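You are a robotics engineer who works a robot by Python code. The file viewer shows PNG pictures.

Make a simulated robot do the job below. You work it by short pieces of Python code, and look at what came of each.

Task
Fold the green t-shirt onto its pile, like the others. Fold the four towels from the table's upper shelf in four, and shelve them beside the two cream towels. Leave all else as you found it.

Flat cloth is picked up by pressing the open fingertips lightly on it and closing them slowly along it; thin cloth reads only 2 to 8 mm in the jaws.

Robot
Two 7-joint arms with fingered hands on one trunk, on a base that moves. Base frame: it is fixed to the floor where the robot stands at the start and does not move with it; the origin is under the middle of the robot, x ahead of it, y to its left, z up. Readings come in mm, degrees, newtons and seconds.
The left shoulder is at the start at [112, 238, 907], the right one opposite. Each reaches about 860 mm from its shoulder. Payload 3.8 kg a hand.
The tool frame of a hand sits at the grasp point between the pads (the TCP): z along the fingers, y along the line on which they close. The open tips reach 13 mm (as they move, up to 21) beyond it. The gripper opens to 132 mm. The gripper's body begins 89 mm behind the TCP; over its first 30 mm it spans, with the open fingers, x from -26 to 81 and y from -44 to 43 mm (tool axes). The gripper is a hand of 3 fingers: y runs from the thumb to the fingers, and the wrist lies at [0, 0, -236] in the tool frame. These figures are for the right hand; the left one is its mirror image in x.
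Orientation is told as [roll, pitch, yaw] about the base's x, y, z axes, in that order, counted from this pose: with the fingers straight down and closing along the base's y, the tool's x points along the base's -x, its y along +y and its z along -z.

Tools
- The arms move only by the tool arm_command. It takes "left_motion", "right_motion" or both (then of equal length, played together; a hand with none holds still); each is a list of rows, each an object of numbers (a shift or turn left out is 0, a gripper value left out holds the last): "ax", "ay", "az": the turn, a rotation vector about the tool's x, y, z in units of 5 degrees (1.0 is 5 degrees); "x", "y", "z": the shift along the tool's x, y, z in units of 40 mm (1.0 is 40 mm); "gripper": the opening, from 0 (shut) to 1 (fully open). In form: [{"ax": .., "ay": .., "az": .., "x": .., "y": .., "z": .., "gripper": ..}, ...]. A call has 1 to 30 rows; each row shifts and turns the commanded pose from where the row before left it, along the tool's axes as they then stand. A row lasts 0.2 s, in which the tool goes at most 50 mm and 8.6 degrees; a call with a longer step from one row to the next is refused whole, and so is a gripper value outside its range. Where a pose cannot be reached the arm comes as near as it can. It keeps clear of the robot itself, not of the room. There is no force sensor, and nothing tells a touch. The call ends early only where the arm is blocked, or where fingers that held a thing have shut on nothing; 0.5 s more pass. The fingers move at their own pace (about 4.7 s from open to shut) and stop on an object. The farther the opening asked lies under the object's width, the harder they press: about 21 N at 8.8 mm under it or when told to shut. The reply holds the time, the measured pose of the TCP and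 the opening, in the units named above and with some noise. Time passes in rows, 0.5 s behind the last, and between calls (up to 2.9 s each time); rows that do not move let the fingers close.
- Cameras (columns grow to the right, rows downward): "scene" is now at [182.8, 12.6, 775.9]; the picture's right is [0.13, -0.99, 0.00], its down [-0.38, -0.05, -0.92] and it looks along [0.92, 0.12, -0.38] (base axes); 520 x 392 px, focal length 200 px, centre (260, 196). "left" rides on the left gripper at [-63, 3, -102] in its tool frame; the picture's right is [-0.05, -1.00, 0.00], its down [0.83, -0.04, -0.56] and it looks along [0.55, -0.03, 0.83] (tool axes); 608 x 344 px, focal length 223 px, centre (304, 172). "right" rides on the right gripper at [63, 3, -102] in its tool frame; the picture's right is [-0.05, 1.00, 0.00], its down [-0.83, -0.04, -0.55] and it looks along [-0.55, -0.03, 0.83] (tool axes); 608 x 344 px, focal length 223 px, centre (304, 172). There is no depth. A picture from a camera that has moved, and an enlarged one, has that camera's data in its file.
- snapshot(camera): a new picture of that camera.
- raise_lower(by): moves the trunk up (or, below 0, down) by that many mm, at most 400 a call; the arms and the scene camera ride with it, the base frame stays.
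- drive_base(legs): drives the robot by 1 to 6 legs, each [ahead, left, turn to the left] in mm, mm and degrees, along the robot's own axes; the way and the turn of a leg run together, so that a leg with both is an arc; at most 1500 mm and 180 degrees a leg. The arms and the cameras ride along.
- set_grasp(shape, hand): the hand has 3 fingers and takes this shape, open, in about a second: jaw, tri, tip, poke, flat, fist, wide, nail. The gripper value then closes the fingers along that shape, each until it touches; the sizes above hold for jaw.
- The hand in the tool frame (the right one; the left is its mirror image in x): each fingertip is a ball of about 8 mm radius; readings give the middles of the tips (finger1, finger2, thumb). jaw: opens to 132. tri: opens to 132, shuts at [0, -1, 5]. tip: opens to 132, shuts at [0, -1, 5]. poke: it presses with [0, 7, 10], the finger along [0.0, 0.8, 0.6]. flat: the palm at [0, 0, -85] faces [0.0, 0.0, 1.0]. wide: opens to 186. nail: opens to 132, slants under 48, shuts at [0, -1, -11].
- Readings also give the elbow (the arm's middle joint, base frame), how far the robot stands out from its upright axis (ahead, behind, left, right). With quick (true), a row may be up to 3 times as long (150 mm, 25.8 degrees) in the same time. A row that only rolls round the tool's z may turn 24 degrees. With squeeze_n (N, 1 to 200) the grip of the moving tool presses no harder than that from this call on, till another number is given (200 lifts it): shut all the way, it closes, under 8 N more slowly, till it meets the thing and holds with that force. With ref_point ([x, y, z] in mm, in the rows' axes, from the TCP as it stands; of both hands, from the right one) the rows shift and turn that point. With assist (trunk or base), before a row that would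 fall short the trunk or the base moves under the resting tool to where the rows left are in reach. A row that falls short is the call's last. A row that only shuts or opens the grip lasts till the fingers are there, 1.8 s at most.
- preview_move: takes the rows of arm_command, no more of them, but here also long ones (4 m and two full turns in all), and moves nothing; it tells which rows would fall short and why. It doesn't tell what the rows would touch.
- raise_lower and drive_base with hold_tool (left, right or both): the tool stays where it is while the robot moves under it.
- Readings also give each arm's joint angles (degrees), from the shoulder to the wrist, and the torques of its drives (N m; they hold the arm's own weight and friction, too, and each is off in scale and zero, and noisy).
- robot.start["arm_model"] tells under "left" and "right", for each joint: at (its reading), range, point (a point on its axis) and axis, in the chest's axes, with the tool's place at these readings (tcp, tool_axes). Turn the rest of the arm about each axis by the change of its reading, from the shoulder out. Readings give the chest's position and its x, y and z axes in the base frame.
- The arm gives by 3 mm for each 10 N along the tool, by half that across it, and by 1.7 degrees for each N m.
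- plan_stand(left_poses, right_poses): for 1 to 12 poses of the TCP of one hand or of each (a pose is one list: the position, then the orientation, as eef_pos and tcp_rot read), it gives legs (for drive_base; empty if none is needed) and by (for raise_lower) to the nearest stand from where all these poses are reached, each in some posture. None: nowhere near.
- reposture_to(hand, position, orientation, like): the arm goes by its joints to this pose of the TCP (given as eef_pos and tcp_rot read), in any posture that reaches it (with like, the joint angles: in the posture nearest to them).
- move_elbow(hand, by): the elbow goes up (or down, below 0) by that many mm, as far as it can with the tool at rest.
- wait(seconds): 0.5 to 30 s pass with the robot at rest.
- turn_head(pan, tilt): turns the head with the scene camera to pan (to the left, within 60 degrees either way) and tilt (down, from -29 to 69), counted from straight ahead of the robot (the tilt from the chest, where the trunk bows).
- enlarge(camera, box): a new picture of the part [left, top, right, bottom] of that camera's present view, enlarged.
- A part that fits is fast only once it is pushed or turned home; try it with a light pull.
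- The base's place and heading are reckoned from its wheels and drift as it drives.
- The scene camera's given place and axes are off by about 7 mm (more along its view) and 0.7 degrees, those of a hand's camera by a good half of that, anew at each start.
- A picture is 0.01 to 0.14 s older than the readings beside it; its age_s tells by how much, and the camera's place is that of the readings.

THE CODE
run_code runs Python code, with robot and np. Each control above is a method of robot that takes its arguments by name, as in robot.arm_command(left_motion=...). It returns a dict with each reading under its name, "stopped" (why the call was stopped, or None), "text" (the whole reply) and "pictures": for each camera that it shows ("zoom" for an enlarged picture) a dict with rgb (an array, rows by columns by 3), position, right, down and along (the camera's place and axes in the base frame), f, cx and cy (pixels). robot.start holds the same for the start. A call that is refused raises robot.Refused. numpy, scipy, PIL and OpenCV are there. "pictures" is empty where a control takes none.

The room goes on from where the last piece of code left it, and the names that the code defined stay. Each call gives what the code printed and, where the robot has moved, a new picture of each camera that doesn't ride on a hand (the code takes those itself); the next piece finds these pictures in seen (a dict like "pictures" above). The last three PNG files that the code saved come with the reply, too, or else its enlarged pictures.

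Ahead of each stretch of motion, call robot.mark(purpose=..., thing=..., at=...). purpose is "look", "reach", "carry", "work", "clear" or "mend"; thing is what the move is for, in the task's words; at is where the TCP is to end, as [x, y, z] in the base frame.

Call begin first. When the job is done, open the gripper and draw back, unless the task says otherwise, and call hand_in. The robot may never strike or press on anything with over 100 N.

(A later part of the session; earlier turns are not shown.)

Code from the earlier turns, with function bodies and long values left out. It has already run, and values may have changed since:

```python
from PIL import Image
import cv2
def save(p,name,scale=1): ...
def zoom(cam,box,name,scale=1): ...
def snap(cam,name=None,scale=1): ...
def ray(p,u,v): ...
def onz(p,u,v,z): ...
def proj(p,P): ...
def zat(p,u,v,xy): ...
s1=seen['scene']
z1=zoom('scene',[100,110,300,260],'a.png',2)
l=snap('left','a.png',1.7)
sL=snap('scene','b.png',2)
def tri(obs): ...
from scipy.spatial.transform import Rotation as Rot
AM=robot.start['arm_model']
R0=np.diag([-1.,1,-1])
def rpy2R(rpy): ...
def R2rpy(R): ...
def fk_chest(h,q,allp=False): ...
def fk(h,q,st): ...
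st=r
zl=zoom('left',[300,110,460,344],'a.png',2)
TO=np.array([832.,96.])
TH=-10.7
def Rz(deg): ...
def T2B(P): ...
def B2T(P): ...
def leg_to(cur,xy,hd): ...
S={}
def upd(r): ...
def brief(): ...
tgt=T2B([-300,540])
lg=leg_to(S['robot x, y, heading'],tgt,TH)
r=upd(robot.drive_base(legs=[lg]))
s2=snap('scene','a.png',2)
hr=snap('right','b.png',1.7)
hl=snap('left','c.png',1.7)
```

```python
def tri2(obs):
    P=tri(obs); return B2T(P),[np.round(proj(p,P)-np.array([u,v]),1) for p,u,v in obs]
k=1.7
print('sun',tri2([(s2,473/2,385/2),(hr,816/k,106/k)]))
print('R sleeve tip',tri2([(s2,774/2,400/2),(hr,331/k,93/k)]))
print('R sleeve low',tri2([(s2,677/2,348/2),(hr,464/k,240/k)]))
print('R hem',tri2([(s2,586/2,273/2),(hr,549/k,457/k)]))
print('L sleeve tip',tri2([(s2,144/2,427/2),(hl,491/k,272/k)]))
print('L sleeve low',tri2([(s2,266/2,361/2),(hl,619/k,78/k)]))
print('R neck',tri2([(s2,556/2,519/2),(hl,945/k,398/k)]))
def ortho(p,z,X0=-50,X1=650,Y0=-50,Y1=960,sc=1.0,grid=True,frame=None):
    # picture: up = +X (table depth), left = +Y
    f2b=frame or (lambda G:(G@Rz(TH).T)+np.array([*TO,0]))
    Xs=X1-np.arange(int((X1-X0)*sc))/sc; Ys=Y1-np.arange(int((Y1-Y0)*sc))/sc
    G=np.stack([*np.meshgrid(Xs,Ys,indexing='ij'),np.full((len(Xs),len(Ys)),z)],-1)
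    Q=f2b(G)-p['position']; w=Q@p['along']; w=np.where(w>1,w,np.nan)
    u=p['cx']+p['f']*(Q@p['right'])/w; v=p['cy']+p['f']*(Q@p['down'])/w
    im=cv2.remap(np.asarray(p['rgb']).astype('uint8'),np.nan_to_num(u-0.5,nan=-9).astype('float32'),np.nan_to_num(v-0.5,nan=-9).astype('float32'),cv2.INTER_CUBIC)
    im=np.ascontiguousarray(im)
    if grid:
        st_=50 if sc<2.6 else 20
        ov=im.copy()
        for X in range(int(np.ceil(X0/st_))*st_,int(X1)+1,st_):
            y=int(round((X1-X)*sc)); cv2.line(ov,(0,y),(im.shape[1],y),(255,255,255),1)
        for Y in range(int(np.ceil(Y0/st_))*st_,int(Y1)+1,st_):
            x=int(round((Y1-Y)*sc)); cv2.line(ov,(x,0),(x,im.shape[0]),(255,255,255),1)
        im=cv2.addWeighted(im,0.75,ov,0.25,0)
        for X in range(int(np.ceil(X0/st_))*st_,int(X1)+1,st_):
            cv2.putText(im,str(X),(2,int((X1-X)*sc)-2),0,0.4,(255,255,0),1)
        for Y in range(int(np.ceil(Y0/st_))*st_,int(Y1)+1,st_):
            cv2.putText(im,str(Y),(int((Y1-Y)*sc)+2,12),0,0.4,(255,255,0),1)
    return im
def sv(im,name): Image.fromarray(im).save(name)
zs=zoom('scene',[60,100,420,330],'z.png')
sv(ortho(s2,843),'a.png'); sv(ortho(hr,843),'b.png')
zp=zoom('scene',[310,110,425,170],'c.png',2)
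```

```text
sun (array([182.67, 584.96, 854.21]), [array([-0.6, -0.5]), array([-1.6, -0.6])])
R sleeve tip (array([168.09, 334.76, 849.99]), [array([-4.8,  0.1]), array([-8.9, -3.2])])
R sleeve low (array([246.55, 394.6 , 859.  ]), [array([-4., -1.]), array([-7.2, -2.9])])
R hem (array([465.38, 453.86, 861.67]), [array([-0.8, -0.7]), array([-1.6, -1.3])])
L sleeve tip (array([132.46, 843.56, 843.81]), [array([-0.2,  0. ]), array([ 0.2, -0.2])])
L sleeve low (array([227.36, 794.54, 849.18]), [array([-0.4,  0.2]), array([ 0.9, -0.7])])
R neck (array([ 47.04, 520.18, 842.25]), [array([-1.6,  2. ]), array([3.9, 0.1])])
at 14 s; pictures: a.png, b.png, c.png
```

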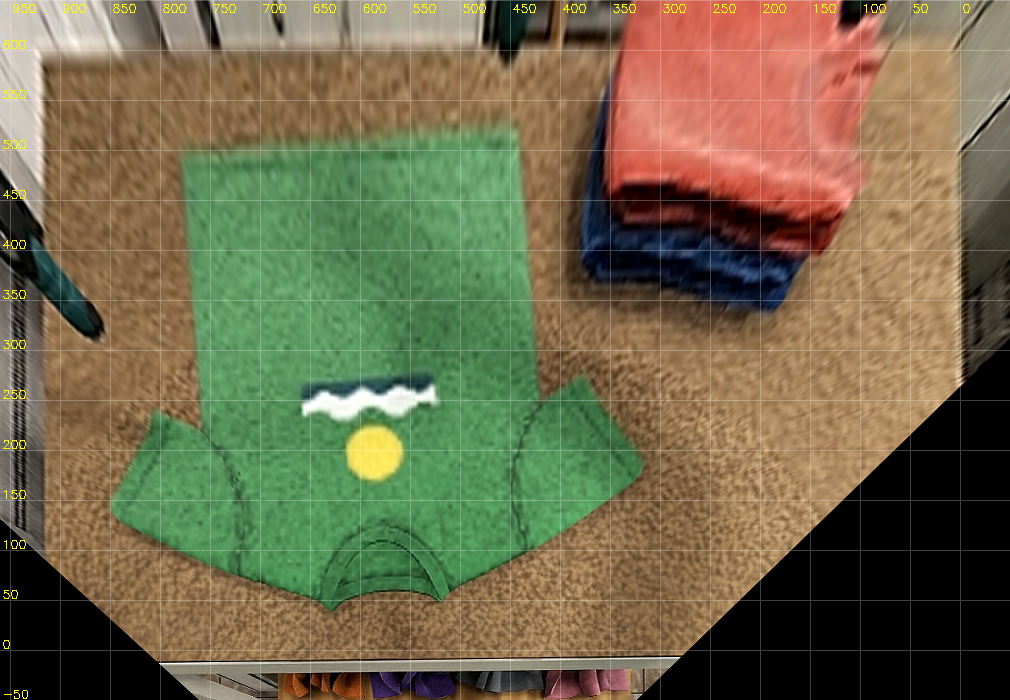

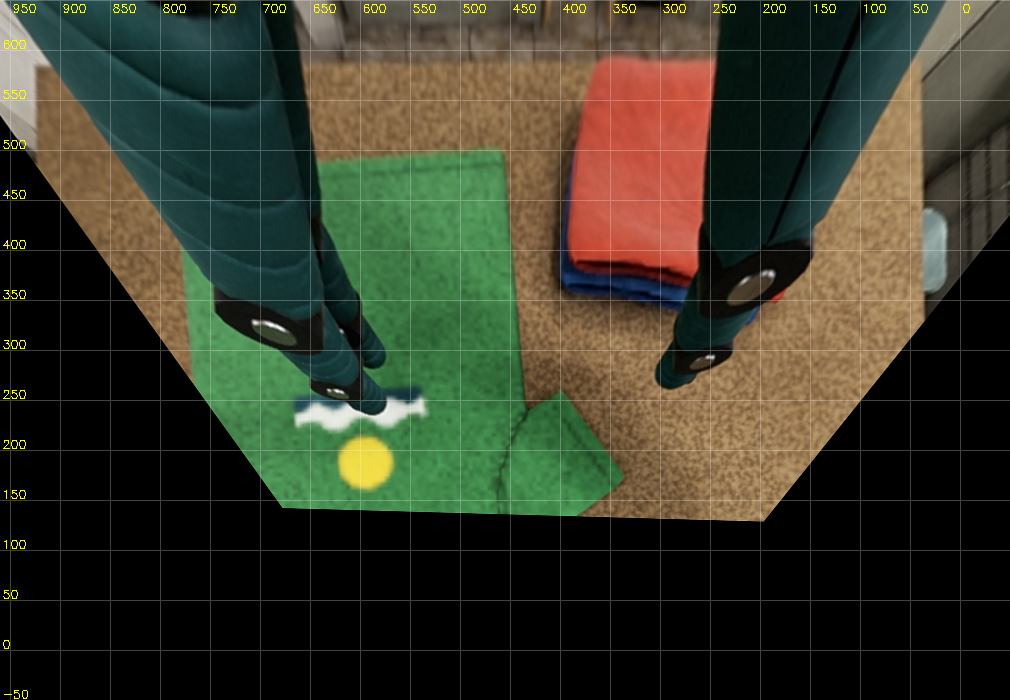

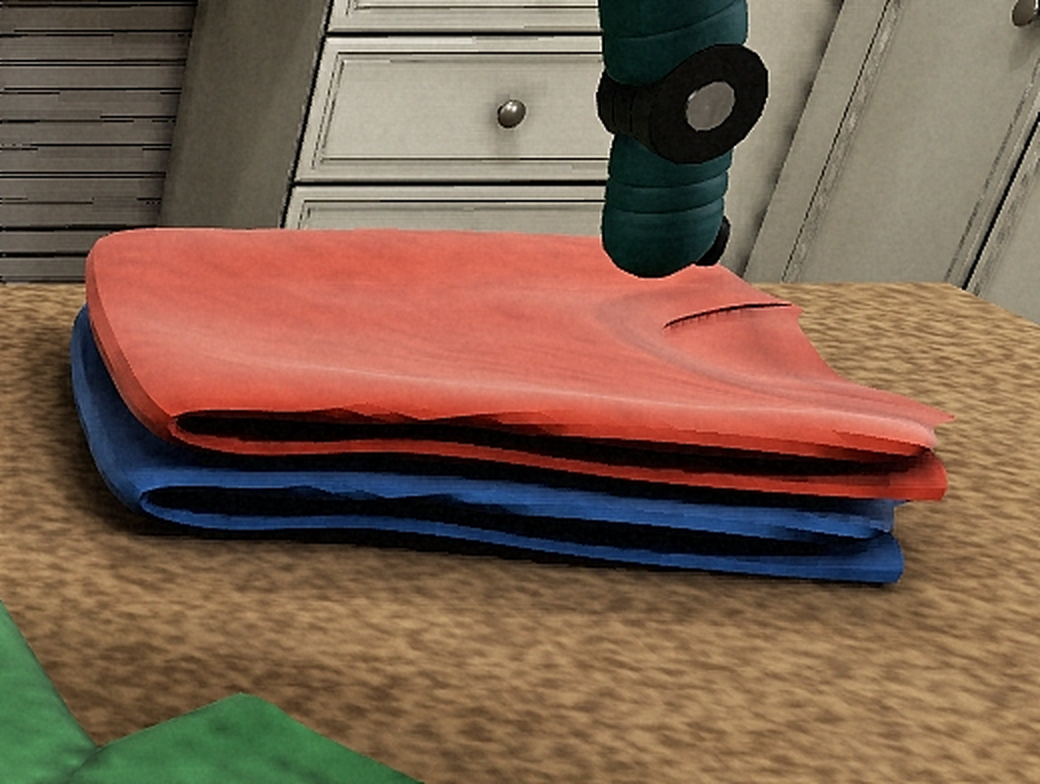

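```python
import os
print(os.cpu_count())
def ony(p,u,v,y):
    o,d=ray(p,u,v); return o+d*(y-o[1])/d[1]
for nm,uv,y in [('knee',(535,240),100),('kneetop',(535,290),100),('thigh',(560,400),100),('thigh2',(565,465),100),('pelvis',(620,548),0),('kneeR',(705,240),-95)]:
    print(nm,ony(zl,uv[0]/2,uv[1]/2,y))
# linen shelf seen in the mirror and by the left hand camera
zm=zoom('scene',[262,0,332,50],'a.png',2)
zq=zoom('left',[230,240,400,344],'b.png',2)
zr=zoom('right',[80,160,330,330],'c.png',2)
```

```text
2
knee [ 99.61 100.   441.25]
kneetop [ 57.4  100.   477.57]
thigh [ 41.14 100.   612.83]
thigh2 [  8.74 100.   659.99]
pelvis [-168.01    0.    642.96]
kneeR [103.78 -95.   437.19]
at 14 s; pictures: a.png, b.png, c.png
```

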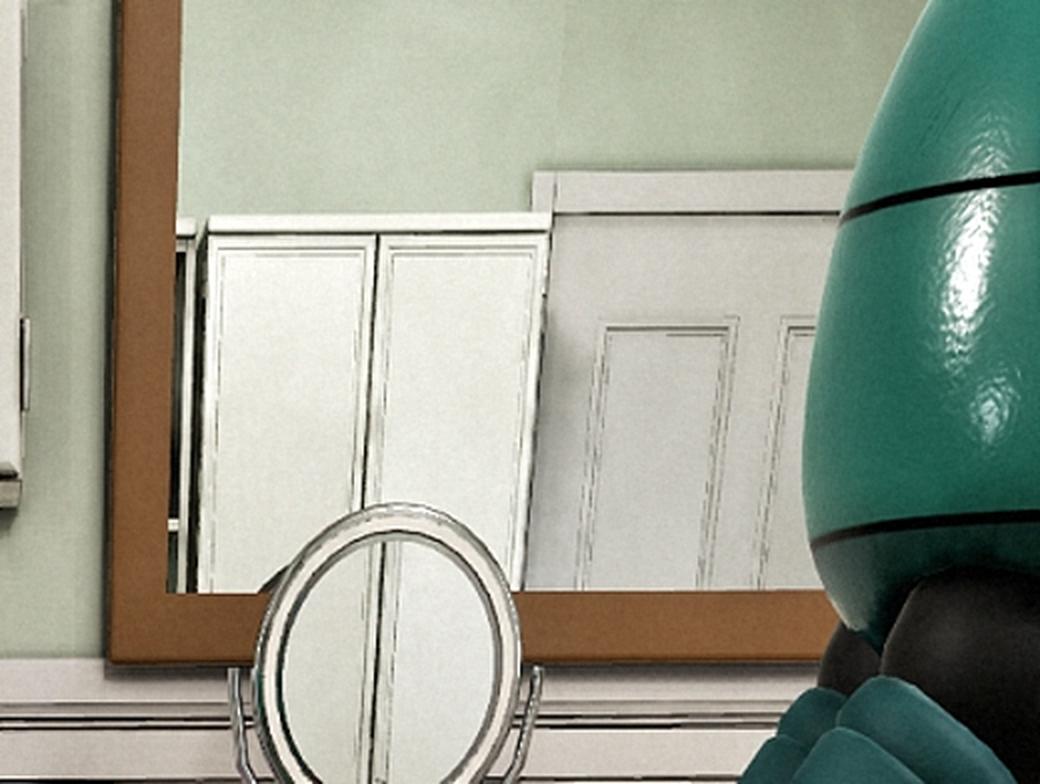

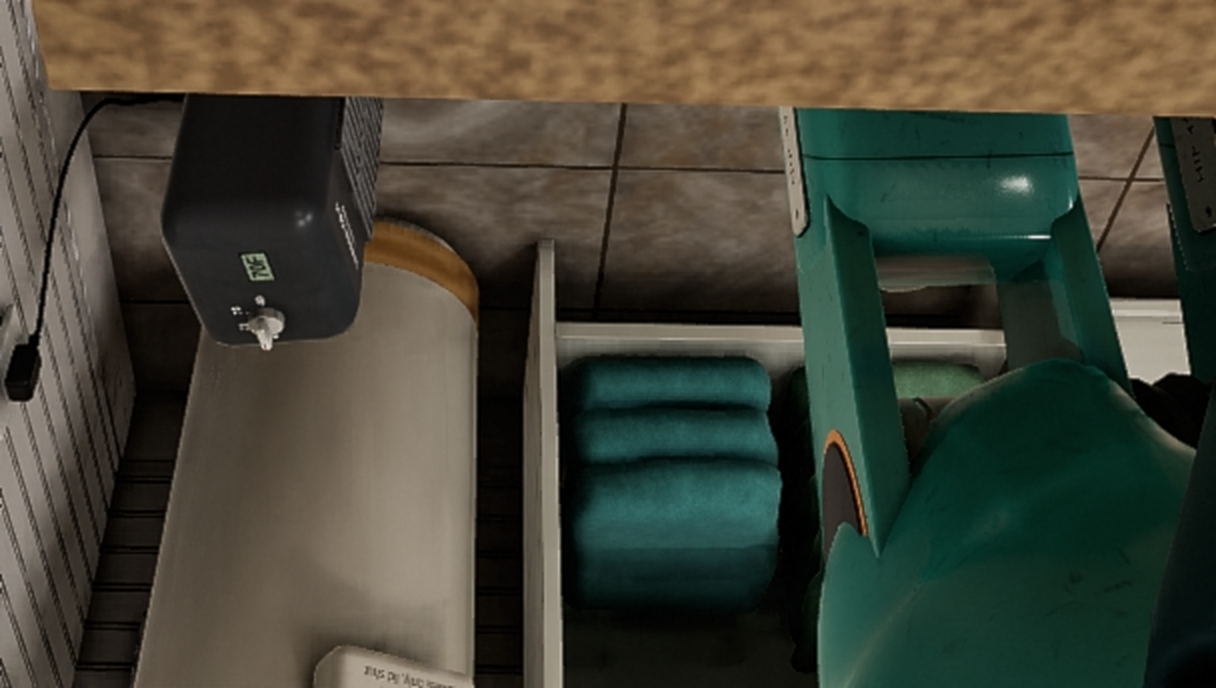

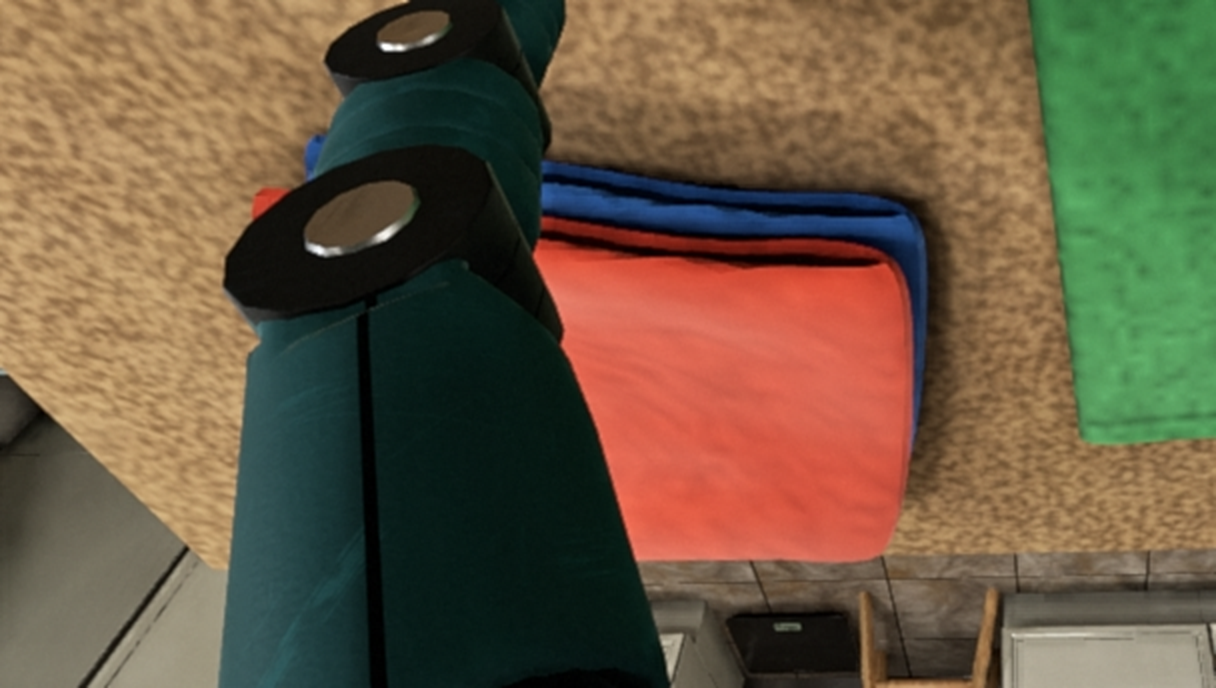

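```python
za=zoom('scene',[170,205,300,280],'a.png',2)
zb=zoom('left',[275,35,425,175],'b.png',2)
zc=zoom('right',[180,30,330,160],'c.png',2)
for uv in [(503,200),(520,150),(630,100),(722,150)]:
    o,d=ray(sL,uv[0]/2,uv[1]/2); oT=B2T(o); dT=Rz(-TH)@d; print(uv,oT+dT*(1245-oT[1])/dT[1])
```

```text
(503, 200) [ 208.07 1245.   1387.65]
(520, 150) [ 283.97 1245.   1565.47]
(630, 100) [ 848.49 1245.   1845.89]
(722, 150) [1563.58 1245.   1769.3 ]
at 14 s; pictures: a.png, b.png, c.png
```

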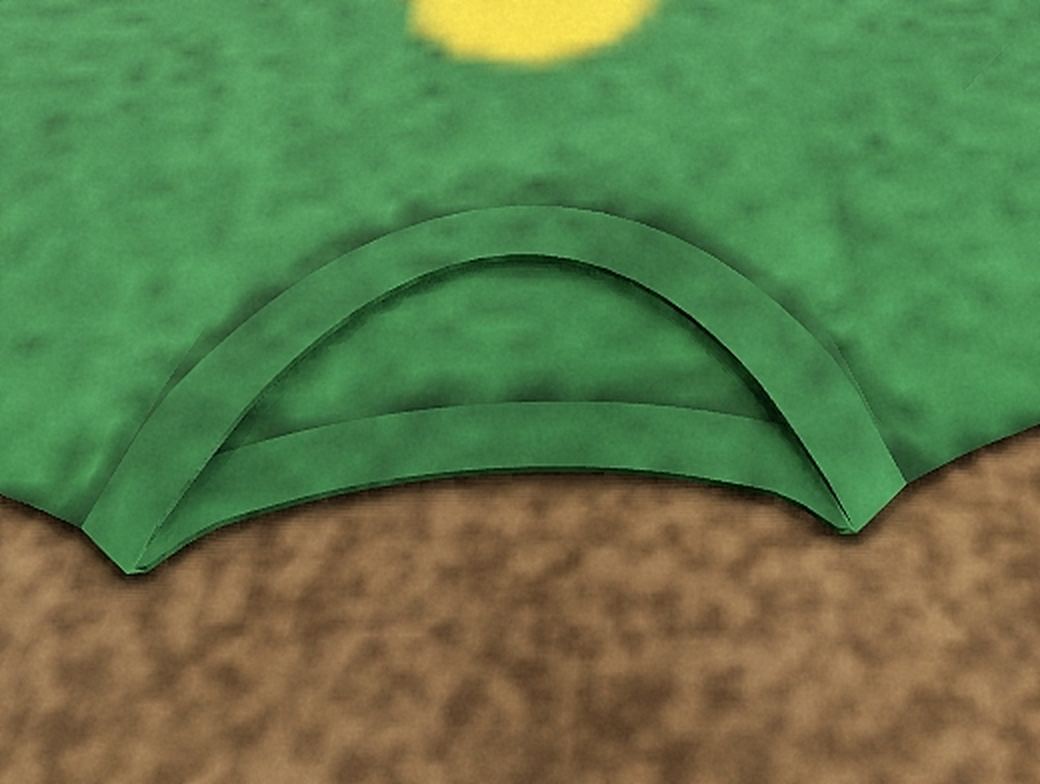

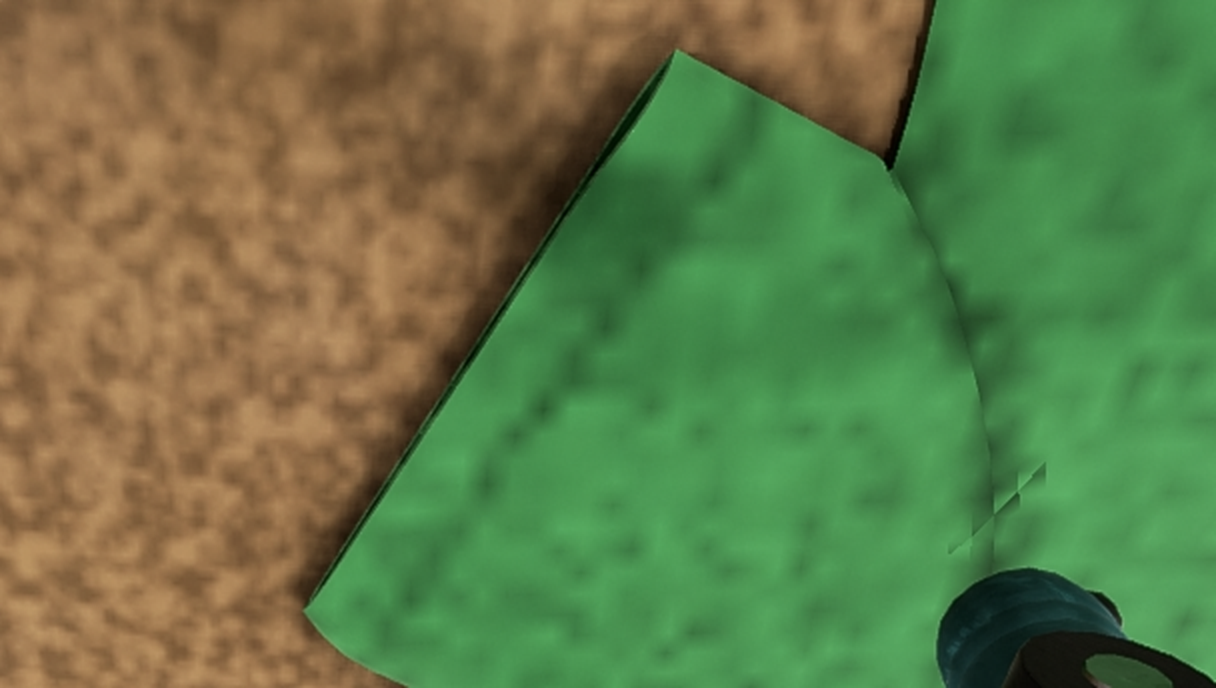

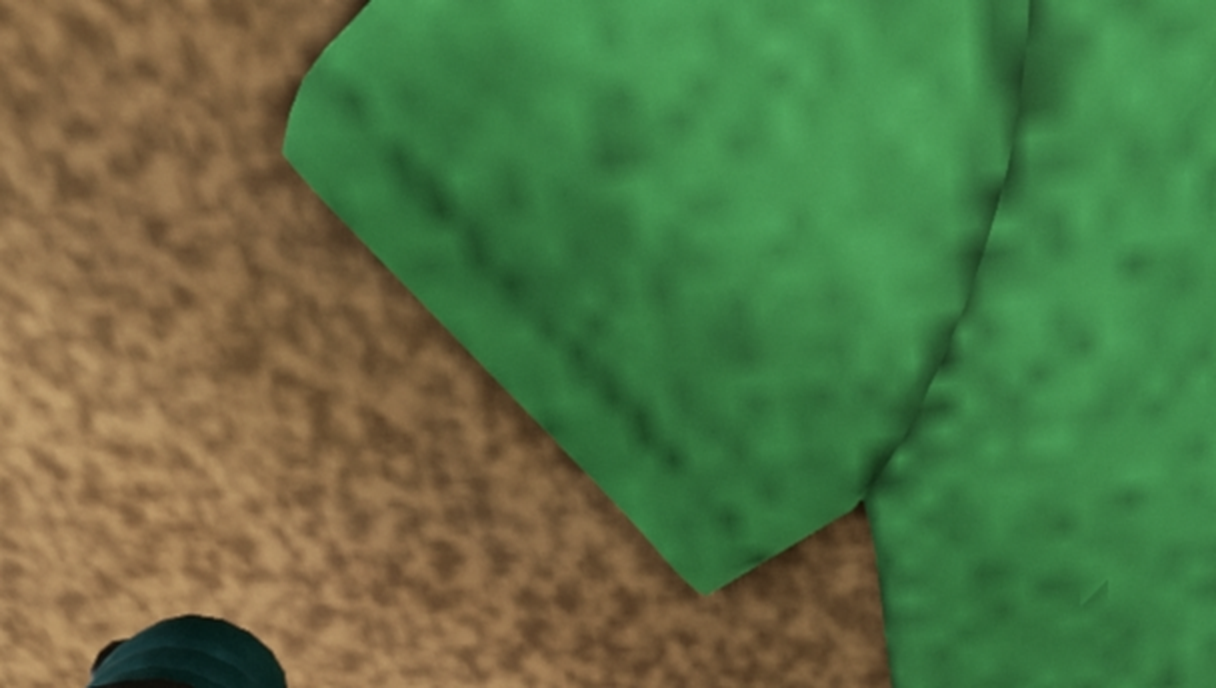

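```python
from scipy.spatial.transform import Slerp
from scipy.interpolate import PchipInterpolator
HS=('left','right')
_AX={h:[np.array(a)/np.linalg.norm(a) for a in AM[h]['axis']] for h in HS}
def _rot(a,t):
    K=np.array([[0,-a[2],a[1]],[a[2],0,-a[0]],[-a[1],a[0],0]]); return np.eye(3)+np.sin(t)*K+(1-np.cos(t))*K@K
def fkJ(h,q):
    m=AM[h]; R=np.eye(3); t=np.zeros(3); pts=[];axs=[]
    for i in range(7):
        a=_AX[h][i]; p=np.array(m['point'][i]); pts.append(R@p+t); axs.append(R@a)
        Ri=_rot(a,np.radians(q[i]-m['at'][i])); t=t+R@(p-Ri@p); R=R@Ri
    P=R@np.array(m['tcp'])+t; A=R@np.array(m['tool_axes']).T
    J=np.zeros((6,7))
    for i in range(7): J[:3,i]=np.cross(axs[i],P-pts[i]); J[3:,i]=axs[i]
    return P,A,J,pts
def chest_at(XT,YT,hdT,cx=-17.5,cz=1180.4,pitch=8.1):
    Rb=Rz(hdT+TH); c=np.array([*T2B([XT,YT]),0])+Rb@np.array([cx,0,cz])
    return c,Rb@Rot.from_euler('y',pitch,degrees=True).as_matrix()
def chest_now(): return np.array(S['chest position']),np.array(S['chest axes']).T
def ik(h,P,R,ch,q0=None,it=150):
    c,C=ch; Pc=C.T@(np.array(P)-c); Rc=C.T@R
    rg=np.array(AM[h]['range']); q=np.array(q0 if q0 is not None else S[h+'_joint angles'],float)
    mid=rg.mean(1); half=(rg[:,1]-rg[:,0])/2
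    for k in range(it):
        p,A,J,pts=fkJ(h,q); e=np.r_[Pc-p,200*Rot.from_matrix(Rc@A.T).as_rotvec()]
        Jw=J.copy(); Jw[3:]*=200
        Ji=Jw.T@np.linalg.inv(Jw@Jw.T+100*np.eye(6))
        g=-((q-mid)/half)**7*0.15*(k<it-20)
        dq=Ji@e+(np.eye(7)-Ji@Jw)@g
        dq=dq*min(1,0.2/max(1e-9,np.abs(dq).max()))
        q=np.clip(q+np.degrees(dq),rg[:,0]+1,rg[:,1]-1)
        if k>25 and np.linalg.norm(e)<0.3: break
    p,A,J,pts=fkJ(h,q)
    return q,np.linalg.norm(Pc-p),np.degrees(Rot.from_matrix(Rc@A.T).magnitude()),[C@x+c for x in pts]
def RT(yaw,tilt=0,tdir=0):
    """tool attitude: yaw in table frame; fingers lean by tilt toward table direction tdir"""
    ax=np.array([np.sin(np.radians(tdir)),-np.cos(np.radians(tdir)),0])
    return Rz(TH)@Rot.from_rotvec(ax*np.radians(tilt)).as_matrix()@Rz(yaw)@R0
def chk(h,PT,R,ch,q0=None,lab=''):
    q,e,a,pts=ik(h,T2B(PT),R,ch,q0); print(lab,h,np.round(PT),'err %.1f %.1f'%(e,a),np.round(q),'elbowT',np.round(B2T(pts[3]))); return q
for hd,r_ in((45,690),(35,740),(30,760)):
    ch=chest_at(-215,r_,hd); print('hd',hd)
    ql=chk('left',[85,680,858],RT(-4),ch); qr=chk('right',[478,708,858],RT(-4),ch)
    ql=chk('left',[110,640,1230],RT(-4,30,90),ch,ql); qr=chk('right',[490,640,1230],RT(-4,30,90),ch,qr)
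ch=chest_at(-230,650,0)
ql=chk('left',[430,845,1220],RT(-90,40,0),ch,ql); qr=chk('right',[430,455,1220],RT(-90,40,0),ch,qr)
ql=chk('left',[70,845,870],RT(-90,30,0),ch,ql); qr=chk('right',[70,455,870],RT(-90,30,0),ch,qr)
ql=chk('left',[70,845,870],RT(-90,0,0),ch,ql); qr=chk('right',[70,455,870],RT(-90,0,0),ch,qr)
```

```text
hd 45
 left [ 85 680 858] err 0.0 0.0 [ 87. -11. -76.  84.  72. -91. 152.] elbowT [ -63.  940. 1097.]
 right [478 708 858] err 0.0 0.0 [ 58.  70. -52.  69.  84. -83. -31.] elbowT [ 285.  483. 1135.]
 left [ 110  640 1230] err 36.2 9.1 [ 169.  -22.  -85.   16.  129. -114.  114.] elbowT [-126.  705. 1358.]
 right [ 490  640 1230] err 0.0 0.0 [  87.   93.  -46.   57.  113. -103.  -45.] elbowT [ 255.  415. 1283.]
hd 35
 left [ 85 680 858] err 0.0 0.0 [ 84. -12. -74.  83.  69. -94. 159.] elbowT [ -26.  958. 1084.]
 right [478 708 858] err 0.0 0.0 [ 66.  60. -56.  60.  82. -84. -39.] elbowT [ 256.  511. 1129.]
 left [ 110  640 1230] err 57.8 17.6 [ 167.  -22.  -81.    8.  123. -114.  120.] elbowT [-118.  744. 1356.]
 right [ 490  640 1230] err 0.0 0.0 [  99.   80.  -57.   43.  111. -105.  -55.] elbowT [ 232.  460. 1296.]
hd 30
 left [ 85 680 858] err 0.0 0.0 [ 82. -12. -73.  82.  67. -96. 163.] elbowT [ -10.  963. 1076.]
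 right [478 708 858] err 0.0 0.0 [ 70.  54. -58.  54.  80. -85. -43.] elbowT [ 241.  529. 1127.]
 left [ 110  640 1230] err 61.1 20.2 [ 164.  -22.  -76.    6.  117. -114.  123.] elbowT [-112.  760. 1354.]
 right [ 490  640 1230] err 0.0 0.0 [ 104.   70.  -59.   30.  108. -108.  -62.] elbowT [ 222.  496. 1305.]
 left [ 430  845 1220] err 618.6 172.4 [  77.  -22.  -44.    3.  147. -114. -171.] elbowT [  14.  687. 1063.]
 right [ 430  455 1220] err 0.0 0.0 [110.  57. -71.  76.  78. -77.  46.] elbowT [  61.  269. 1313.]
 left [ 70 845 870] err 135.2 17.5 [ 134.   21. -146.  143.   10.  -59. -171.] elbowT [  68.  827. 1368.]
 right [ 70 455 870] err 81.7 12.1 [ 67.  69. -89. 143.  27. -89. 106.] elbowT [  -7.  160. 1144.]
 left [ 70 845 870] err 146.2 20.1 [ 144.   25. -146.  138.  -42.   -2. -131.] elbowT [  30.  837. 1423.]
 right [ 70 455 870] err 0.0 0.0 [ 78.  69. -83. 135.  77. -75.  84.] elbowT [  13.  173. 1188.]
at 14 s; pictures: none, as the robot has not moved
```

```python
def meas(h): return np.array(S[h+'_eef_pos'],float),rpy2R(S[h+'_tcp_rot'])
CMD={h:meas(h) for h in HS}; GR={h:132. for h in HS}
def resync(hs=HS):
    for h in hs: CMD[h]=meas(h)
def to_rows(start,poses):
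    P,R=start; rows=[]
    for (P1,R1,g) in poses:
        d=R.T@(np.array(P1)-P)/40; a=np.degrees(Rot.from_matrix(R.T@R1).as_rotvec())/5
        row=dict(x=float(d[0]),y=float(d[1]),z=float(d[2]),ax=float(a[0]),ay=float(a[1]),az=float(a[2]))
        if g is not None: row['gripper']=float(np.clip(g/132.,0,1))
        rows.append(row); P,R=np.array(P1,float),R1
    return rows
def rel2B(p):
    b=S['robot x, y, heading']; return Rz(b[2])@np.array(p,float)+np.array([b[0],b[1],0])
def B2rel(p):
    b=S['robot x, y, heading']; return Rz(-b[2])@(np.array(p,float)-np.array([b[0],b[1],0]))
def asif(stand,PT,R):
    """pose in the present base frame that is, relative to the robot, what (PT,R) is from the table-frame stand"""
    p=Rz(-stand[2])@(np.array(PT,float)-np.array([stand[0],stand[1],0]))
    return rel2B(p), Rz(S['robot x, y, heading'][2]-stand[2]-TH)@R
def lin(a,b,n,g=None):
    sl=Slerp([0,1],Rot.from_matrix([a[1],b[1]]))
    return [(a[0]+(b[0]-a[0])*t,sl(t).as_matrix(),g) for t in np.arange(1,n+1)/n]
def prev(L=None,Rr=None):
    kw={}
    if L is not None: kw['left_motion']=to_rows(CMD['left'],L)
    if Rr is not None: kw['right_motion']=to_rows(CMD['right'],Rr)
    return robot.preview_move(**kw)
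def probe(stand,pl,pr,n=8):
    a=asif(stand,*pl); b=asif(stand,*pr)
    print(stand,'rel',np.round(B2rel(a[0])),np.round(B2rel(b[0])))
    r=prev(lin(CMD['left'],a,n),lin(CMD['right'],b,n)); print('  ',r['text'])
    return r
r=probe((-200,640,20),([85,680,858],RT(176)),([478,708,858],RT(-4,28,0)))
print(r.keys())
r=probe((-200,700,20),([85,680,858],RT(176,10,180)),([478,708,858],RT(-4,22,0)))
r=probe((-215,600,35),([85,680,858],RT(176)),([478,708,858],RT(-4,22,0)))
```

```text
(-200, 640, 20) rel [281. -60. 858.] [ 660. -168.  858.]
   left hand would fall short: row 3, 4, 5, 6, 7, 8 (row 3: joint 3, 7 at its end (1 is at the shoulder); short by 50.0 mm and 19.0 degrees; another posture of the arm reaches the last pose; with assist the robot looks for a place from which the rows are in reach)
left fingertips at the last pose, as now bent (base frame): [[841.0, 517.0, 853.0], [861.0, 503.0, 853.0], [933.0, 634.0, 854.0]]
right fingertips at the last pose, as now bent (base frame): [[1281.0, 467.0, 850.0], [1298.0, 455.0, 862.0], [1207.0, 337.0, 852.0]]
dict_keys(['stopped', 'text', 'left hand would fall short', 'left fingertips at the last pose, as now bent (base frame)', 'right fingertips at the last pose, as now bent (base frame)', 'pictures'])
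(-200, 700, 20) rel [ 261. -116.  858.] [ 640. -224.  858.]
   left hand would fall short: row 2, 3, 4, 5, 6, 7, 8 (row 2: joint 3, 7 at its end (1 is at the shoulder); short by 7.0 mm and 2.0 degrees; another posture of the arm reaches the last pose; with assist the robot looks for a place from which the rows are in reach)
left fingertips at the last pose, as now bent (base frame): [[810.0, 465.0, 856.0], [830.0, 452.0, 852.0], [903.0, 582.0, 853.0]]
right fingertips at the last pose, as now bent (base frame): [[1250.0, 416.0, 851.0], [1269.0, 403.0, 860.0], [1177.0, 286.0, 852.0]]
(-215, 600, 35) rel [ 292. -107.  858.] [ 630. -309.  858.]
   left hand would fall short: row 3, 4, 5, 6, 7, 8 (row 3: joint 3, 7 at its end (1 is at the shoulder); short by 45.0 mm and 14.0 degrees; another posture of the arm reaches the last pose; with assist the robot looks for a place from which the rows are in reach)
left fingertips at the last pose, as now bent (base frame): [[830.0, 484.0, 853.0], [846.0, 466.0, 853.0], [950.0, 573.0, 854.0]]
right fingertips at the last pose, as now bent (base frame): [[1242.0, 323.0, 851.0], [1256.0, 306.0, 860.0], [1137.0, 216.0, 852.0]]
at 14 s; pictures: scene
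```

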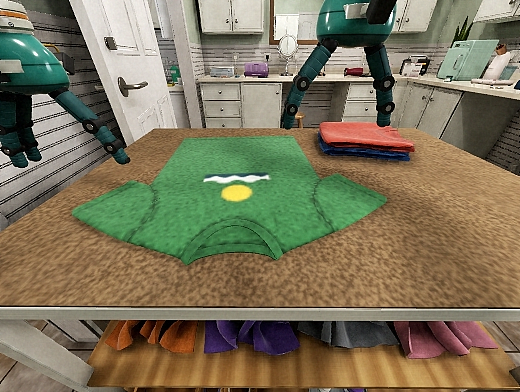

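```python
def via_yaw(a,b,n,sign):
    """straight line from a to b; the turn about the vertical goes the way of sign"""
    ya=R2rpy(a[1])[2]; yb=R2rpy(b[1])[2]; d=(yb-ya)%360
    if sign<0: d-=360
    Ra=a[1]; Rb=Rz(-d)@b[1]; sl=Slerp([0,1],Rot.from_matrix([Ra,Rb]))
    return [(a[0]+(b[0]-a[0])*t,Rz(d*t)@sl(t).as_matrix(),None) for t in np.arange(1,n+1)/n]
def probe(stand,pl,pr,n=10):
    a=asif(stand,*pl); b=asif(stand,*pr)
    r=prev(via_yaw(CMD['left'],a,n,+1),lin(CMD['right'],b,n))
    print(stand,'rel',np.round(B2rel(a[0])),np.round(B2rel(b[0])),[ (k,v) for k,v in r.items() if 'short' in k])
    return r
r=probe((-200,640,20),([85,680,858],RT(176)),([478,708,858],RT(-4,28,0)))
r=probe((-200,700,20),([85,680,858],RT(176,10,180)),([478,708,858],RT(-4,22,0)))
r=probe((-215,600,35),([85,680,858],RT(176)),([478,708,858],RT(-4,22,0)))
r=probe((-215,690,45),([85,680,858],RT(176)),([478,708,858],RT(-4,0,0)))
r=probe((-215,640,45),([85,680,858],RT(176)),([478,708,858],RT(-4,0,0)))
r=probe((-215,580,45),([85,680,858],RT(176)),([478,708,858],RT(-4,0,0)))
r=probe((-215,540,50),([85,680,858],RT(176)),([478,708,858],RT(-4,0,0)))
r=probe((-200,700,30),([85,680,858],RT(176)),([478,708,858],RT(-4,0,0)))
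```

```text
(-200, 640, 20) rel [281. -60. 858.] [ 660. -168.  858.] [('left hand would fall short', 'row 3, 4, 5, 6, 7, 8, 9, 10 (row 3: joint 3, 7 at its end (1 is at the shoulder); short by 20.0 mm and 7.0 degrees; another posture of the arm reaches the last pose; with assist the robot looks for a place from which the rows are in reach)')]
(-200, 700, 20) rel [ 261. -116.  858.] [ 640. -224.  858.] [('left hand would fall short', 'row 3, 4, 5, 6, 7, 8, 9, 10 (row 3: joint 6, 7 at its end (1 is at the shoulder); short by 48.0 mm and 16.0 degrees; another posture of the arm reaches the last pose; with assist the robot looks for a place from which the rows are in reach)')]
(-215, 600, 35) rel [ 292. -107.  858.] [ 630. -309.  858.] [('left hand would fall short', 'row 3, 4, 5, 6, 7, 8, 9, 10 (row 3: joint 3, 7 at its end (1 is at the shoulder); short by 12.0 mm and 4.0 degrees; another posture of the arm reaches the last pose; with assist the robot looks for a place from which the rows are in reach)')]
(-215, 690, 45) rel [ 205. -219.  858.] [ 503. -477.  858.] [('left hand would fall short', 'row 3, 4, 5, 6, 7, 8, 9, 10 (row 3: joint 3, 7 at its end (1 is at the shoulder); short by 20.0 mm and 5.0 degrees; another posture of the arm reaches the last pose; with assist the robot looks for a place from which the rows are in reach)')]
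(-215, 640, 45) rel [ 240. -184.  858.] [ 538. -442.  858.] [('left hand would fall short', 'row 3, 4, 5, 6, 7, 8, 9, 10 (row 3: joint 3, 7 at its end (1 is at the shoulder); short by 15.0 mm and 4.0 degrees; another posture of the arm reaches the last pose; with assist the robot looks for a place from which the rows are in reach)')]
(-215, 580, 45) rel [ 283. -141.  858.] [ 581. -400.  858.] [('left hand would fall short', 'row 3, 4, 5, 6, 7, 8, 9, 10 (row 3: joint 3, 7 at its end (1 is at the shoulder); short by 7.0 mm and 2.0 degrees; another posture of the arm reaches the last pose; with assist the robot looks for a place from which the rows are in reach)')]
(-215, 540, 50) rel [ 300. -140.  858.] [ 574. -423.  858.] [('left hand would fall short', 'row 4, 5, 6, 7, 8, 9, 10 (row 4: joint 3, 7 at its end (1 is at the shoulder); short by 46.0 mm and 12.0 degrees; another posture of the arm reaches the last pose; with assist the robot looks for a place from which the rows are in reach)')]
(-200, 700, 30) rel [ 237. -160.  858.] [ 591. -332.  858.] [('left hand would fall short', 'row 3, 4, 5, 6, 7, 8, 9, 10 (row 3: joint 3, 7 at its end (1 is at the shoulder); short by 26.0 mm and 7.0 degrees; another posture of the arm reaches the last pose; with assist the robot looks for a place from which the rows are in reach)')]
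at 14 s; pictures: scene
```

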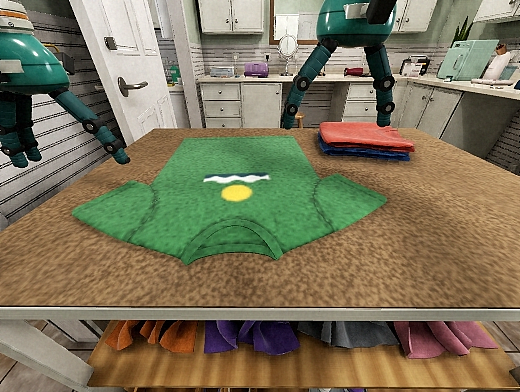

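```python
def probe(stand,pl,pr,n=10):
    a=asif(stand,*pl); b=asif(stand,*pr)
    r=prev(via_yaw(CMD['left'],a,n,-1),lin(CMD['right'],b,n))
    print(stand,'rel',np.round(B2rel(a[0])),np.round(B2rel(b[0])),[ (k,v[:170]) for k,v in r.items() if 'short' in k])
    return r
for yl in (176,-4):
  print(yl)
  r=probe((-200,640,20),([85,680,858],RT(yl)),([478,708,858],RT(-4,28,0)))
  r=probe((-200,700,20),([85,680,858],RT(yl,10,180)),([478,708,858],RT(-4,22,0)))
  r=probe((-215,600,35),([85,680,858],RT(yl)),([478,708,858],RT(-4,22,0)))
  r=probe((-215,690,45),([85,680,858],RT(yl)),([478,708,858],RT(-4,0,0)))
  r=probe((-215,640,45),([85,680,858],RT(yl)),([478,708,858],RT(-4,0,0)))
  r=probe((-215,580,45),([85,680,858],RT(yl)),([478,708,858],RT(-4,0,0)))
  r=probe((-215,540,50),([85,680,858],RT(yl)),([478,708,858],RT(-4,0,0)))
  r=probe((-200,700,30),([85,680,858],RT(yl)),([478,708,858],RT(-4,0,0)))
```

```text
176
(-200, 640, 20) rel [281. -60. 858.] [ 660. -168.  858.] []
(-200, 700, 20) rel [ 261. -116.  858.] [ 640. -224.  858.] []
(-215, 600, 35) rel [ 292. -107.  858.] [ 630. -309.  858.] []
(-215, 690, 45) rel [ 205. -219.  858.] [ 503. -477.  858.] []
(-215, 640, 45) rel [ 240. -184.  858.] [ 538. -442.  858.] []
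(-215, 580, 45) rel [ 283. -141.  858.] [ 581. -400.  858.] []
(-215, 540, 50) rel [ 300. -140.  858.] [ 574. -423.  858.] []
(-200, 700, 30) rel [ 237. -160.  858.] [ 591. -332.  858.] []
-4
(-200, 640, 20) rel [281. -60. 858.] [ 660. -168.  858.] []
(-200, 700, 20) rel [ 261. -116.  858.] [ 640. -224.  858.] []
(-215, 600, 35) rel [ 292. -107.  858.] [ 630. -309.  858.] []
(-215, 690, 45) rel [ 205. -219.  858.] [ 503. -477.  858.] []
(-215, 640, 45) rel [ 240. -184.  858.] [ 538. -442.  858.] []
(-215, 580, 45) rel [ 283. -141.  858.] [ 581. -400.  858.] []
(-215, 540, 50) rel [ 300. -140.  858.] [ 574. -423.  858.] []
(-200, 700, 30) rel [ 237. -160.  858.] [ 591. -332.  858.] []
at 14 s; pictures: scene
```

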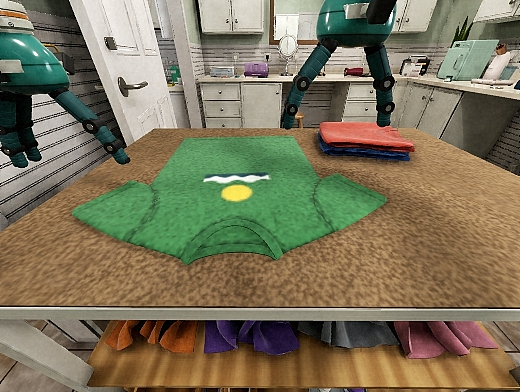

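```python
print(s1['position'],sL['position'],B2rel(s2['position']))
hd=S['robot x, y, heading'][2]
for p in ([260,0,858],[220,0,858],[180,0,858],[140,0,858],[220,0,1000],[200,-100,858]):
    a=(rel2B(p),Rz(hd-90)@R0)
    r=prev(lin(CMD['left'],a,12))
    print(p,[ (v[:200]) for k,v in r.items() if 'short' in k])
# two hands close together
for d in (150,120,90):
    a=(rel2B([400,d/2,858]),Rz(hd-90)@R0); b=(rel2B([400,-d/2,858]),Rz(hd-90)@R0)
    r=prev(lin(CMD['left'],a,8),lin(CMD['right'],b,8)); print(d,[ (k,v[:200]) for k,v in r.items() if 'short' in k])
```

```text
[ 208.1   12.6 1071.8] [ 178.9   72.6 1085. ] [ 202.18    1.03 1050.6 ]
[260, 0, 858] []
[220, 0, 858] ["row 12 (row 12: the arm would meet the robot's body; short by 27.0 mm and 6.0 degrees; no clear posture reaches the last pose from here; it does with the base 0.0 mm ahead and 100.0 to the left; it do"]
[180, 0, 858] ["row 11, 12 (row 11: the arm would meet the robot's body; short by 34.0 mm and 7.0 degrees; no clear posture reaches the last pose from here; it does with the base -71.0 mm ahead and 71.0 to the left; "]
[140, 0, 858] ["row 10, 11, 12 (row 10: the arm would meet the robot's body; short by 30.0 mm and 6.0 degrees; no clear posture reaches the last pose from here; it does with the base -100.0 mm ahead and 0.0 to the le"]
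[220, 0, 1000] ["row 11, 12 (row 11: the arm would meet the robot's body; short by 13.0 mm and 3.0 degrees; the last pose is in reach with the trunk moved by -250.0 mm; with assist the robot looks for a place from whi"]
[200, -100, 858] []
150 []
120 []
90 []
at 14 s; pictures: scene
```

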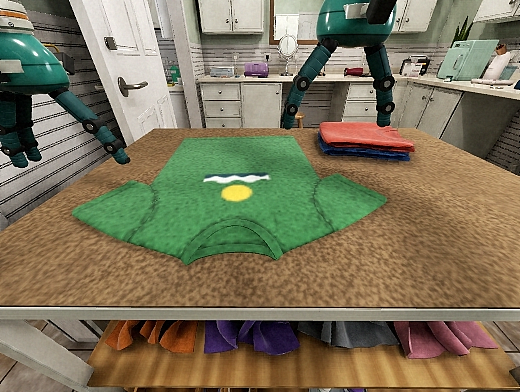

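```python
PICS=[]; EPOCH=[1]; TIPS=[]
def keep(p,cam,ep=None):
    PICS.append(dict(p=p,cam=cam,ep=EPOCH[0] if ep is None else ep)); return p
keep(s2,'scene'); keep(hr,'right'); keep(hl,'left'); keep(zs,'scene')
def ease(n,a=0.25):
    t=(np.arange(n)+0.5)/n; v=np.minimum(1,np.minimum(t,1-t)/a+0.25) if a>0 else np.ones(n)
    return np.cumsum(v)/v.sum()
def dense(start,g0,wps,m=40,smooth=True):
    """wps: list of (P,R,g); returns functions of the waypoint parameter"""
    Ps=np.array([start[0]]+[w[0] for w in wps],float); Rs=[start[1]]+[w[1] for w in wps]
    gs=[g0]
    for w in wps: gs.append(gs[-1] if len(w)<3 or w[2] is None else w[2])
    k=np.arange(len(Ps))
    fp=PchipInterpolator(k,Ps) if (smooth and len(Ps)>2) else (lambda u:np.stack([np.interp(u,k,Ps[:,i]) for i in range(3)],-1))
    sl=Slerp(k,Rot.from_matrix(Rs))
    return fp,sl,(lambda u:np.interp(u,k,gs))
def plan(L=None,Rr=None,v=32,w=6.5,gv=5.5,smooth=True,a=0.2,nmin=1):
    W={h:x for h,x in(('left',L),('right',Rr)) if x is not None}
    K=len(next(iter(W.values()))); assert all(len(x)==K for x in W.values())
    F={h:dense(CMD[h],GR[h],x,smooth=smooth) for h,x in W.items()}
    u=np.linspace(0,K,K*50+1); cost=np.zeros(len(u)-1)+1e-6
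    for h,(fp,sl,fg) in F.items():
        P=fp(u); Q=sl(u)
        cost=np.maximum(cost,np.linalg.norm(np.diff(P,axis=0),axis=1)/v)
        cost=np.maximum(cost,np.degrees((Q[:-1].inv()*Q[1:]).magnitude())/w)
        cost=np.maximum(cost,np.abs(np.diff(fg(u)))/gv)
    c=np.r_[0,np.cumsum(cost)]
    n=max(nmin,int(np.ceil(c[-1])))
    while n>1 and np.diff(np.r_[0,ease(n,a)]).max()*c[-1]>1.02: n+=1
    uu=np.clip(np.interp(ease(n,a)*c[-1],c,u),0,K)
    return {h:[(fp(x),sl(x).as_matrix(),float(fg(x))) for x in uu] for h,(fp,sl,fg) in F.items()}
def pv(tr,quiet=False):
    n=len(next(iter(tr.values()))); idx=sorted(set(np.round(np.linspace(0,n-1,min(n,30))).astype(int)))
    r=robot.preview_move(**{h+'_motion':to_rows(CMD[h],[t[i] for i in idx]) for h,t in tr.items()})
    bad=[(k,v) for k,v in r.items() if 'short' in k]
    if not quiet or bad: print('preview',n,'rows',bad or 'ok')
    return not bad
def run(tr,check=True,**kw):
    if check and not pv(tr,True): raise RuntimeError('preview fails')
    n=len(next(iter(tr.values()))); parts=int(np.ceil(n/30)); sz=int(np.ceil(n/parts))
    for i in range(0,n,sz):
        args={}
        for h,t in tr.items():
            seg=t[i:i+sz]; rows=to_rows(CMD[h],seg)
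            if all(s_[2] is None or abs(s_[2]-GR[h])<1e-6 for s_ in seg):
                for rw in rows: rw.pop('gripper',None)
            args[h+'_motion']=rows
        r=upd(robot.arm_command(**args,**kw))
        for h,t in tr.items():
            e=t[i:i+sz][-1]; CMD[h]=(np.array(e[0],float),e[1])
            if e[2] is not None: GR[h]=e[2]
            TIPS.append((h,S[h+'_grip_width'],np.array(S[h+'_fingertips'])))
        if r['stopped'] or 'short' in r['text'] or 'blocked' in r['text']:
            print('STOP',r['stopped'],r['text'][-400:]); resync(tuple(tr)); return r
    return r
def err():
    for h in HS:
        P,R=meas(h); print(h,'T',np.round(B2T(P),1),'meas-cmd',np.round(Rz(-TH)@(P-CMD[h][0]),1),np.round(np.degrees(Rot.from_matrix(R@CMD[h][1].T).as_rotvec()),1),'w',S[h+'_grip_width'],'q',np.round(S[h+'_joint angles']))
def mark(purpose,thing,P): robot.mark(purpose=purpose,thing=thing,at=[float(round(x,1)) for x in P])
ST=(-235,605,43)
a=asif(ST,[80,680,965],RT(-4)); b=asif(ST,[462,708,965],RT(-4))
print(B2rel(a[0]),B2rel(b[0]))
tr=plan([(a[0],a[1],50)],[(b[0],b[1],60)])
if pv(tr):
    mark('reach','green t-shirt',T2B([462,708,965]))
    r=run(tr); err(); print(TIPS[-2:]); print(r['pictures'].keys())
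    h2l=keep(snap('left','a.png',1.7),'left'); h2r=keep(snap('right','b.png',1.7),'right')
```

```text
[ 281.53 -159.98  965.  ] [ 580.   -400.02  965.  ]
preview 18 rows ok
left T [-28.2 378.6 964.7] meas-cmd [-0.1  0.4 -0.3] [ 0.1 -0.  -0. ] w 50.3 q [ 94.   4. -65.  92.  83. -99. 148.]
right T [275.  143.  964.8] meas-cmd [ 1.   0.1 -0.2] [ 0.2  0.  -0. ] w 55.1 q [ 76.  57. -48.  55.  77. -98. -32.]
[('left', 50.3, array([[-12. ,  32.1,   4.6],
       [ 12.4,  32.8,   5.8],
       [  0.1, -34.4,   4.3]])), ('right', 55.1, array([[ 11.6,  35.2,   4.8],
       [-12.1,  35.1,   4.2],
       [ -0.3, -37.1,   4. ]]))]
dict_keys([])
at 18 s; pictures: scene, a.png, b.png
```

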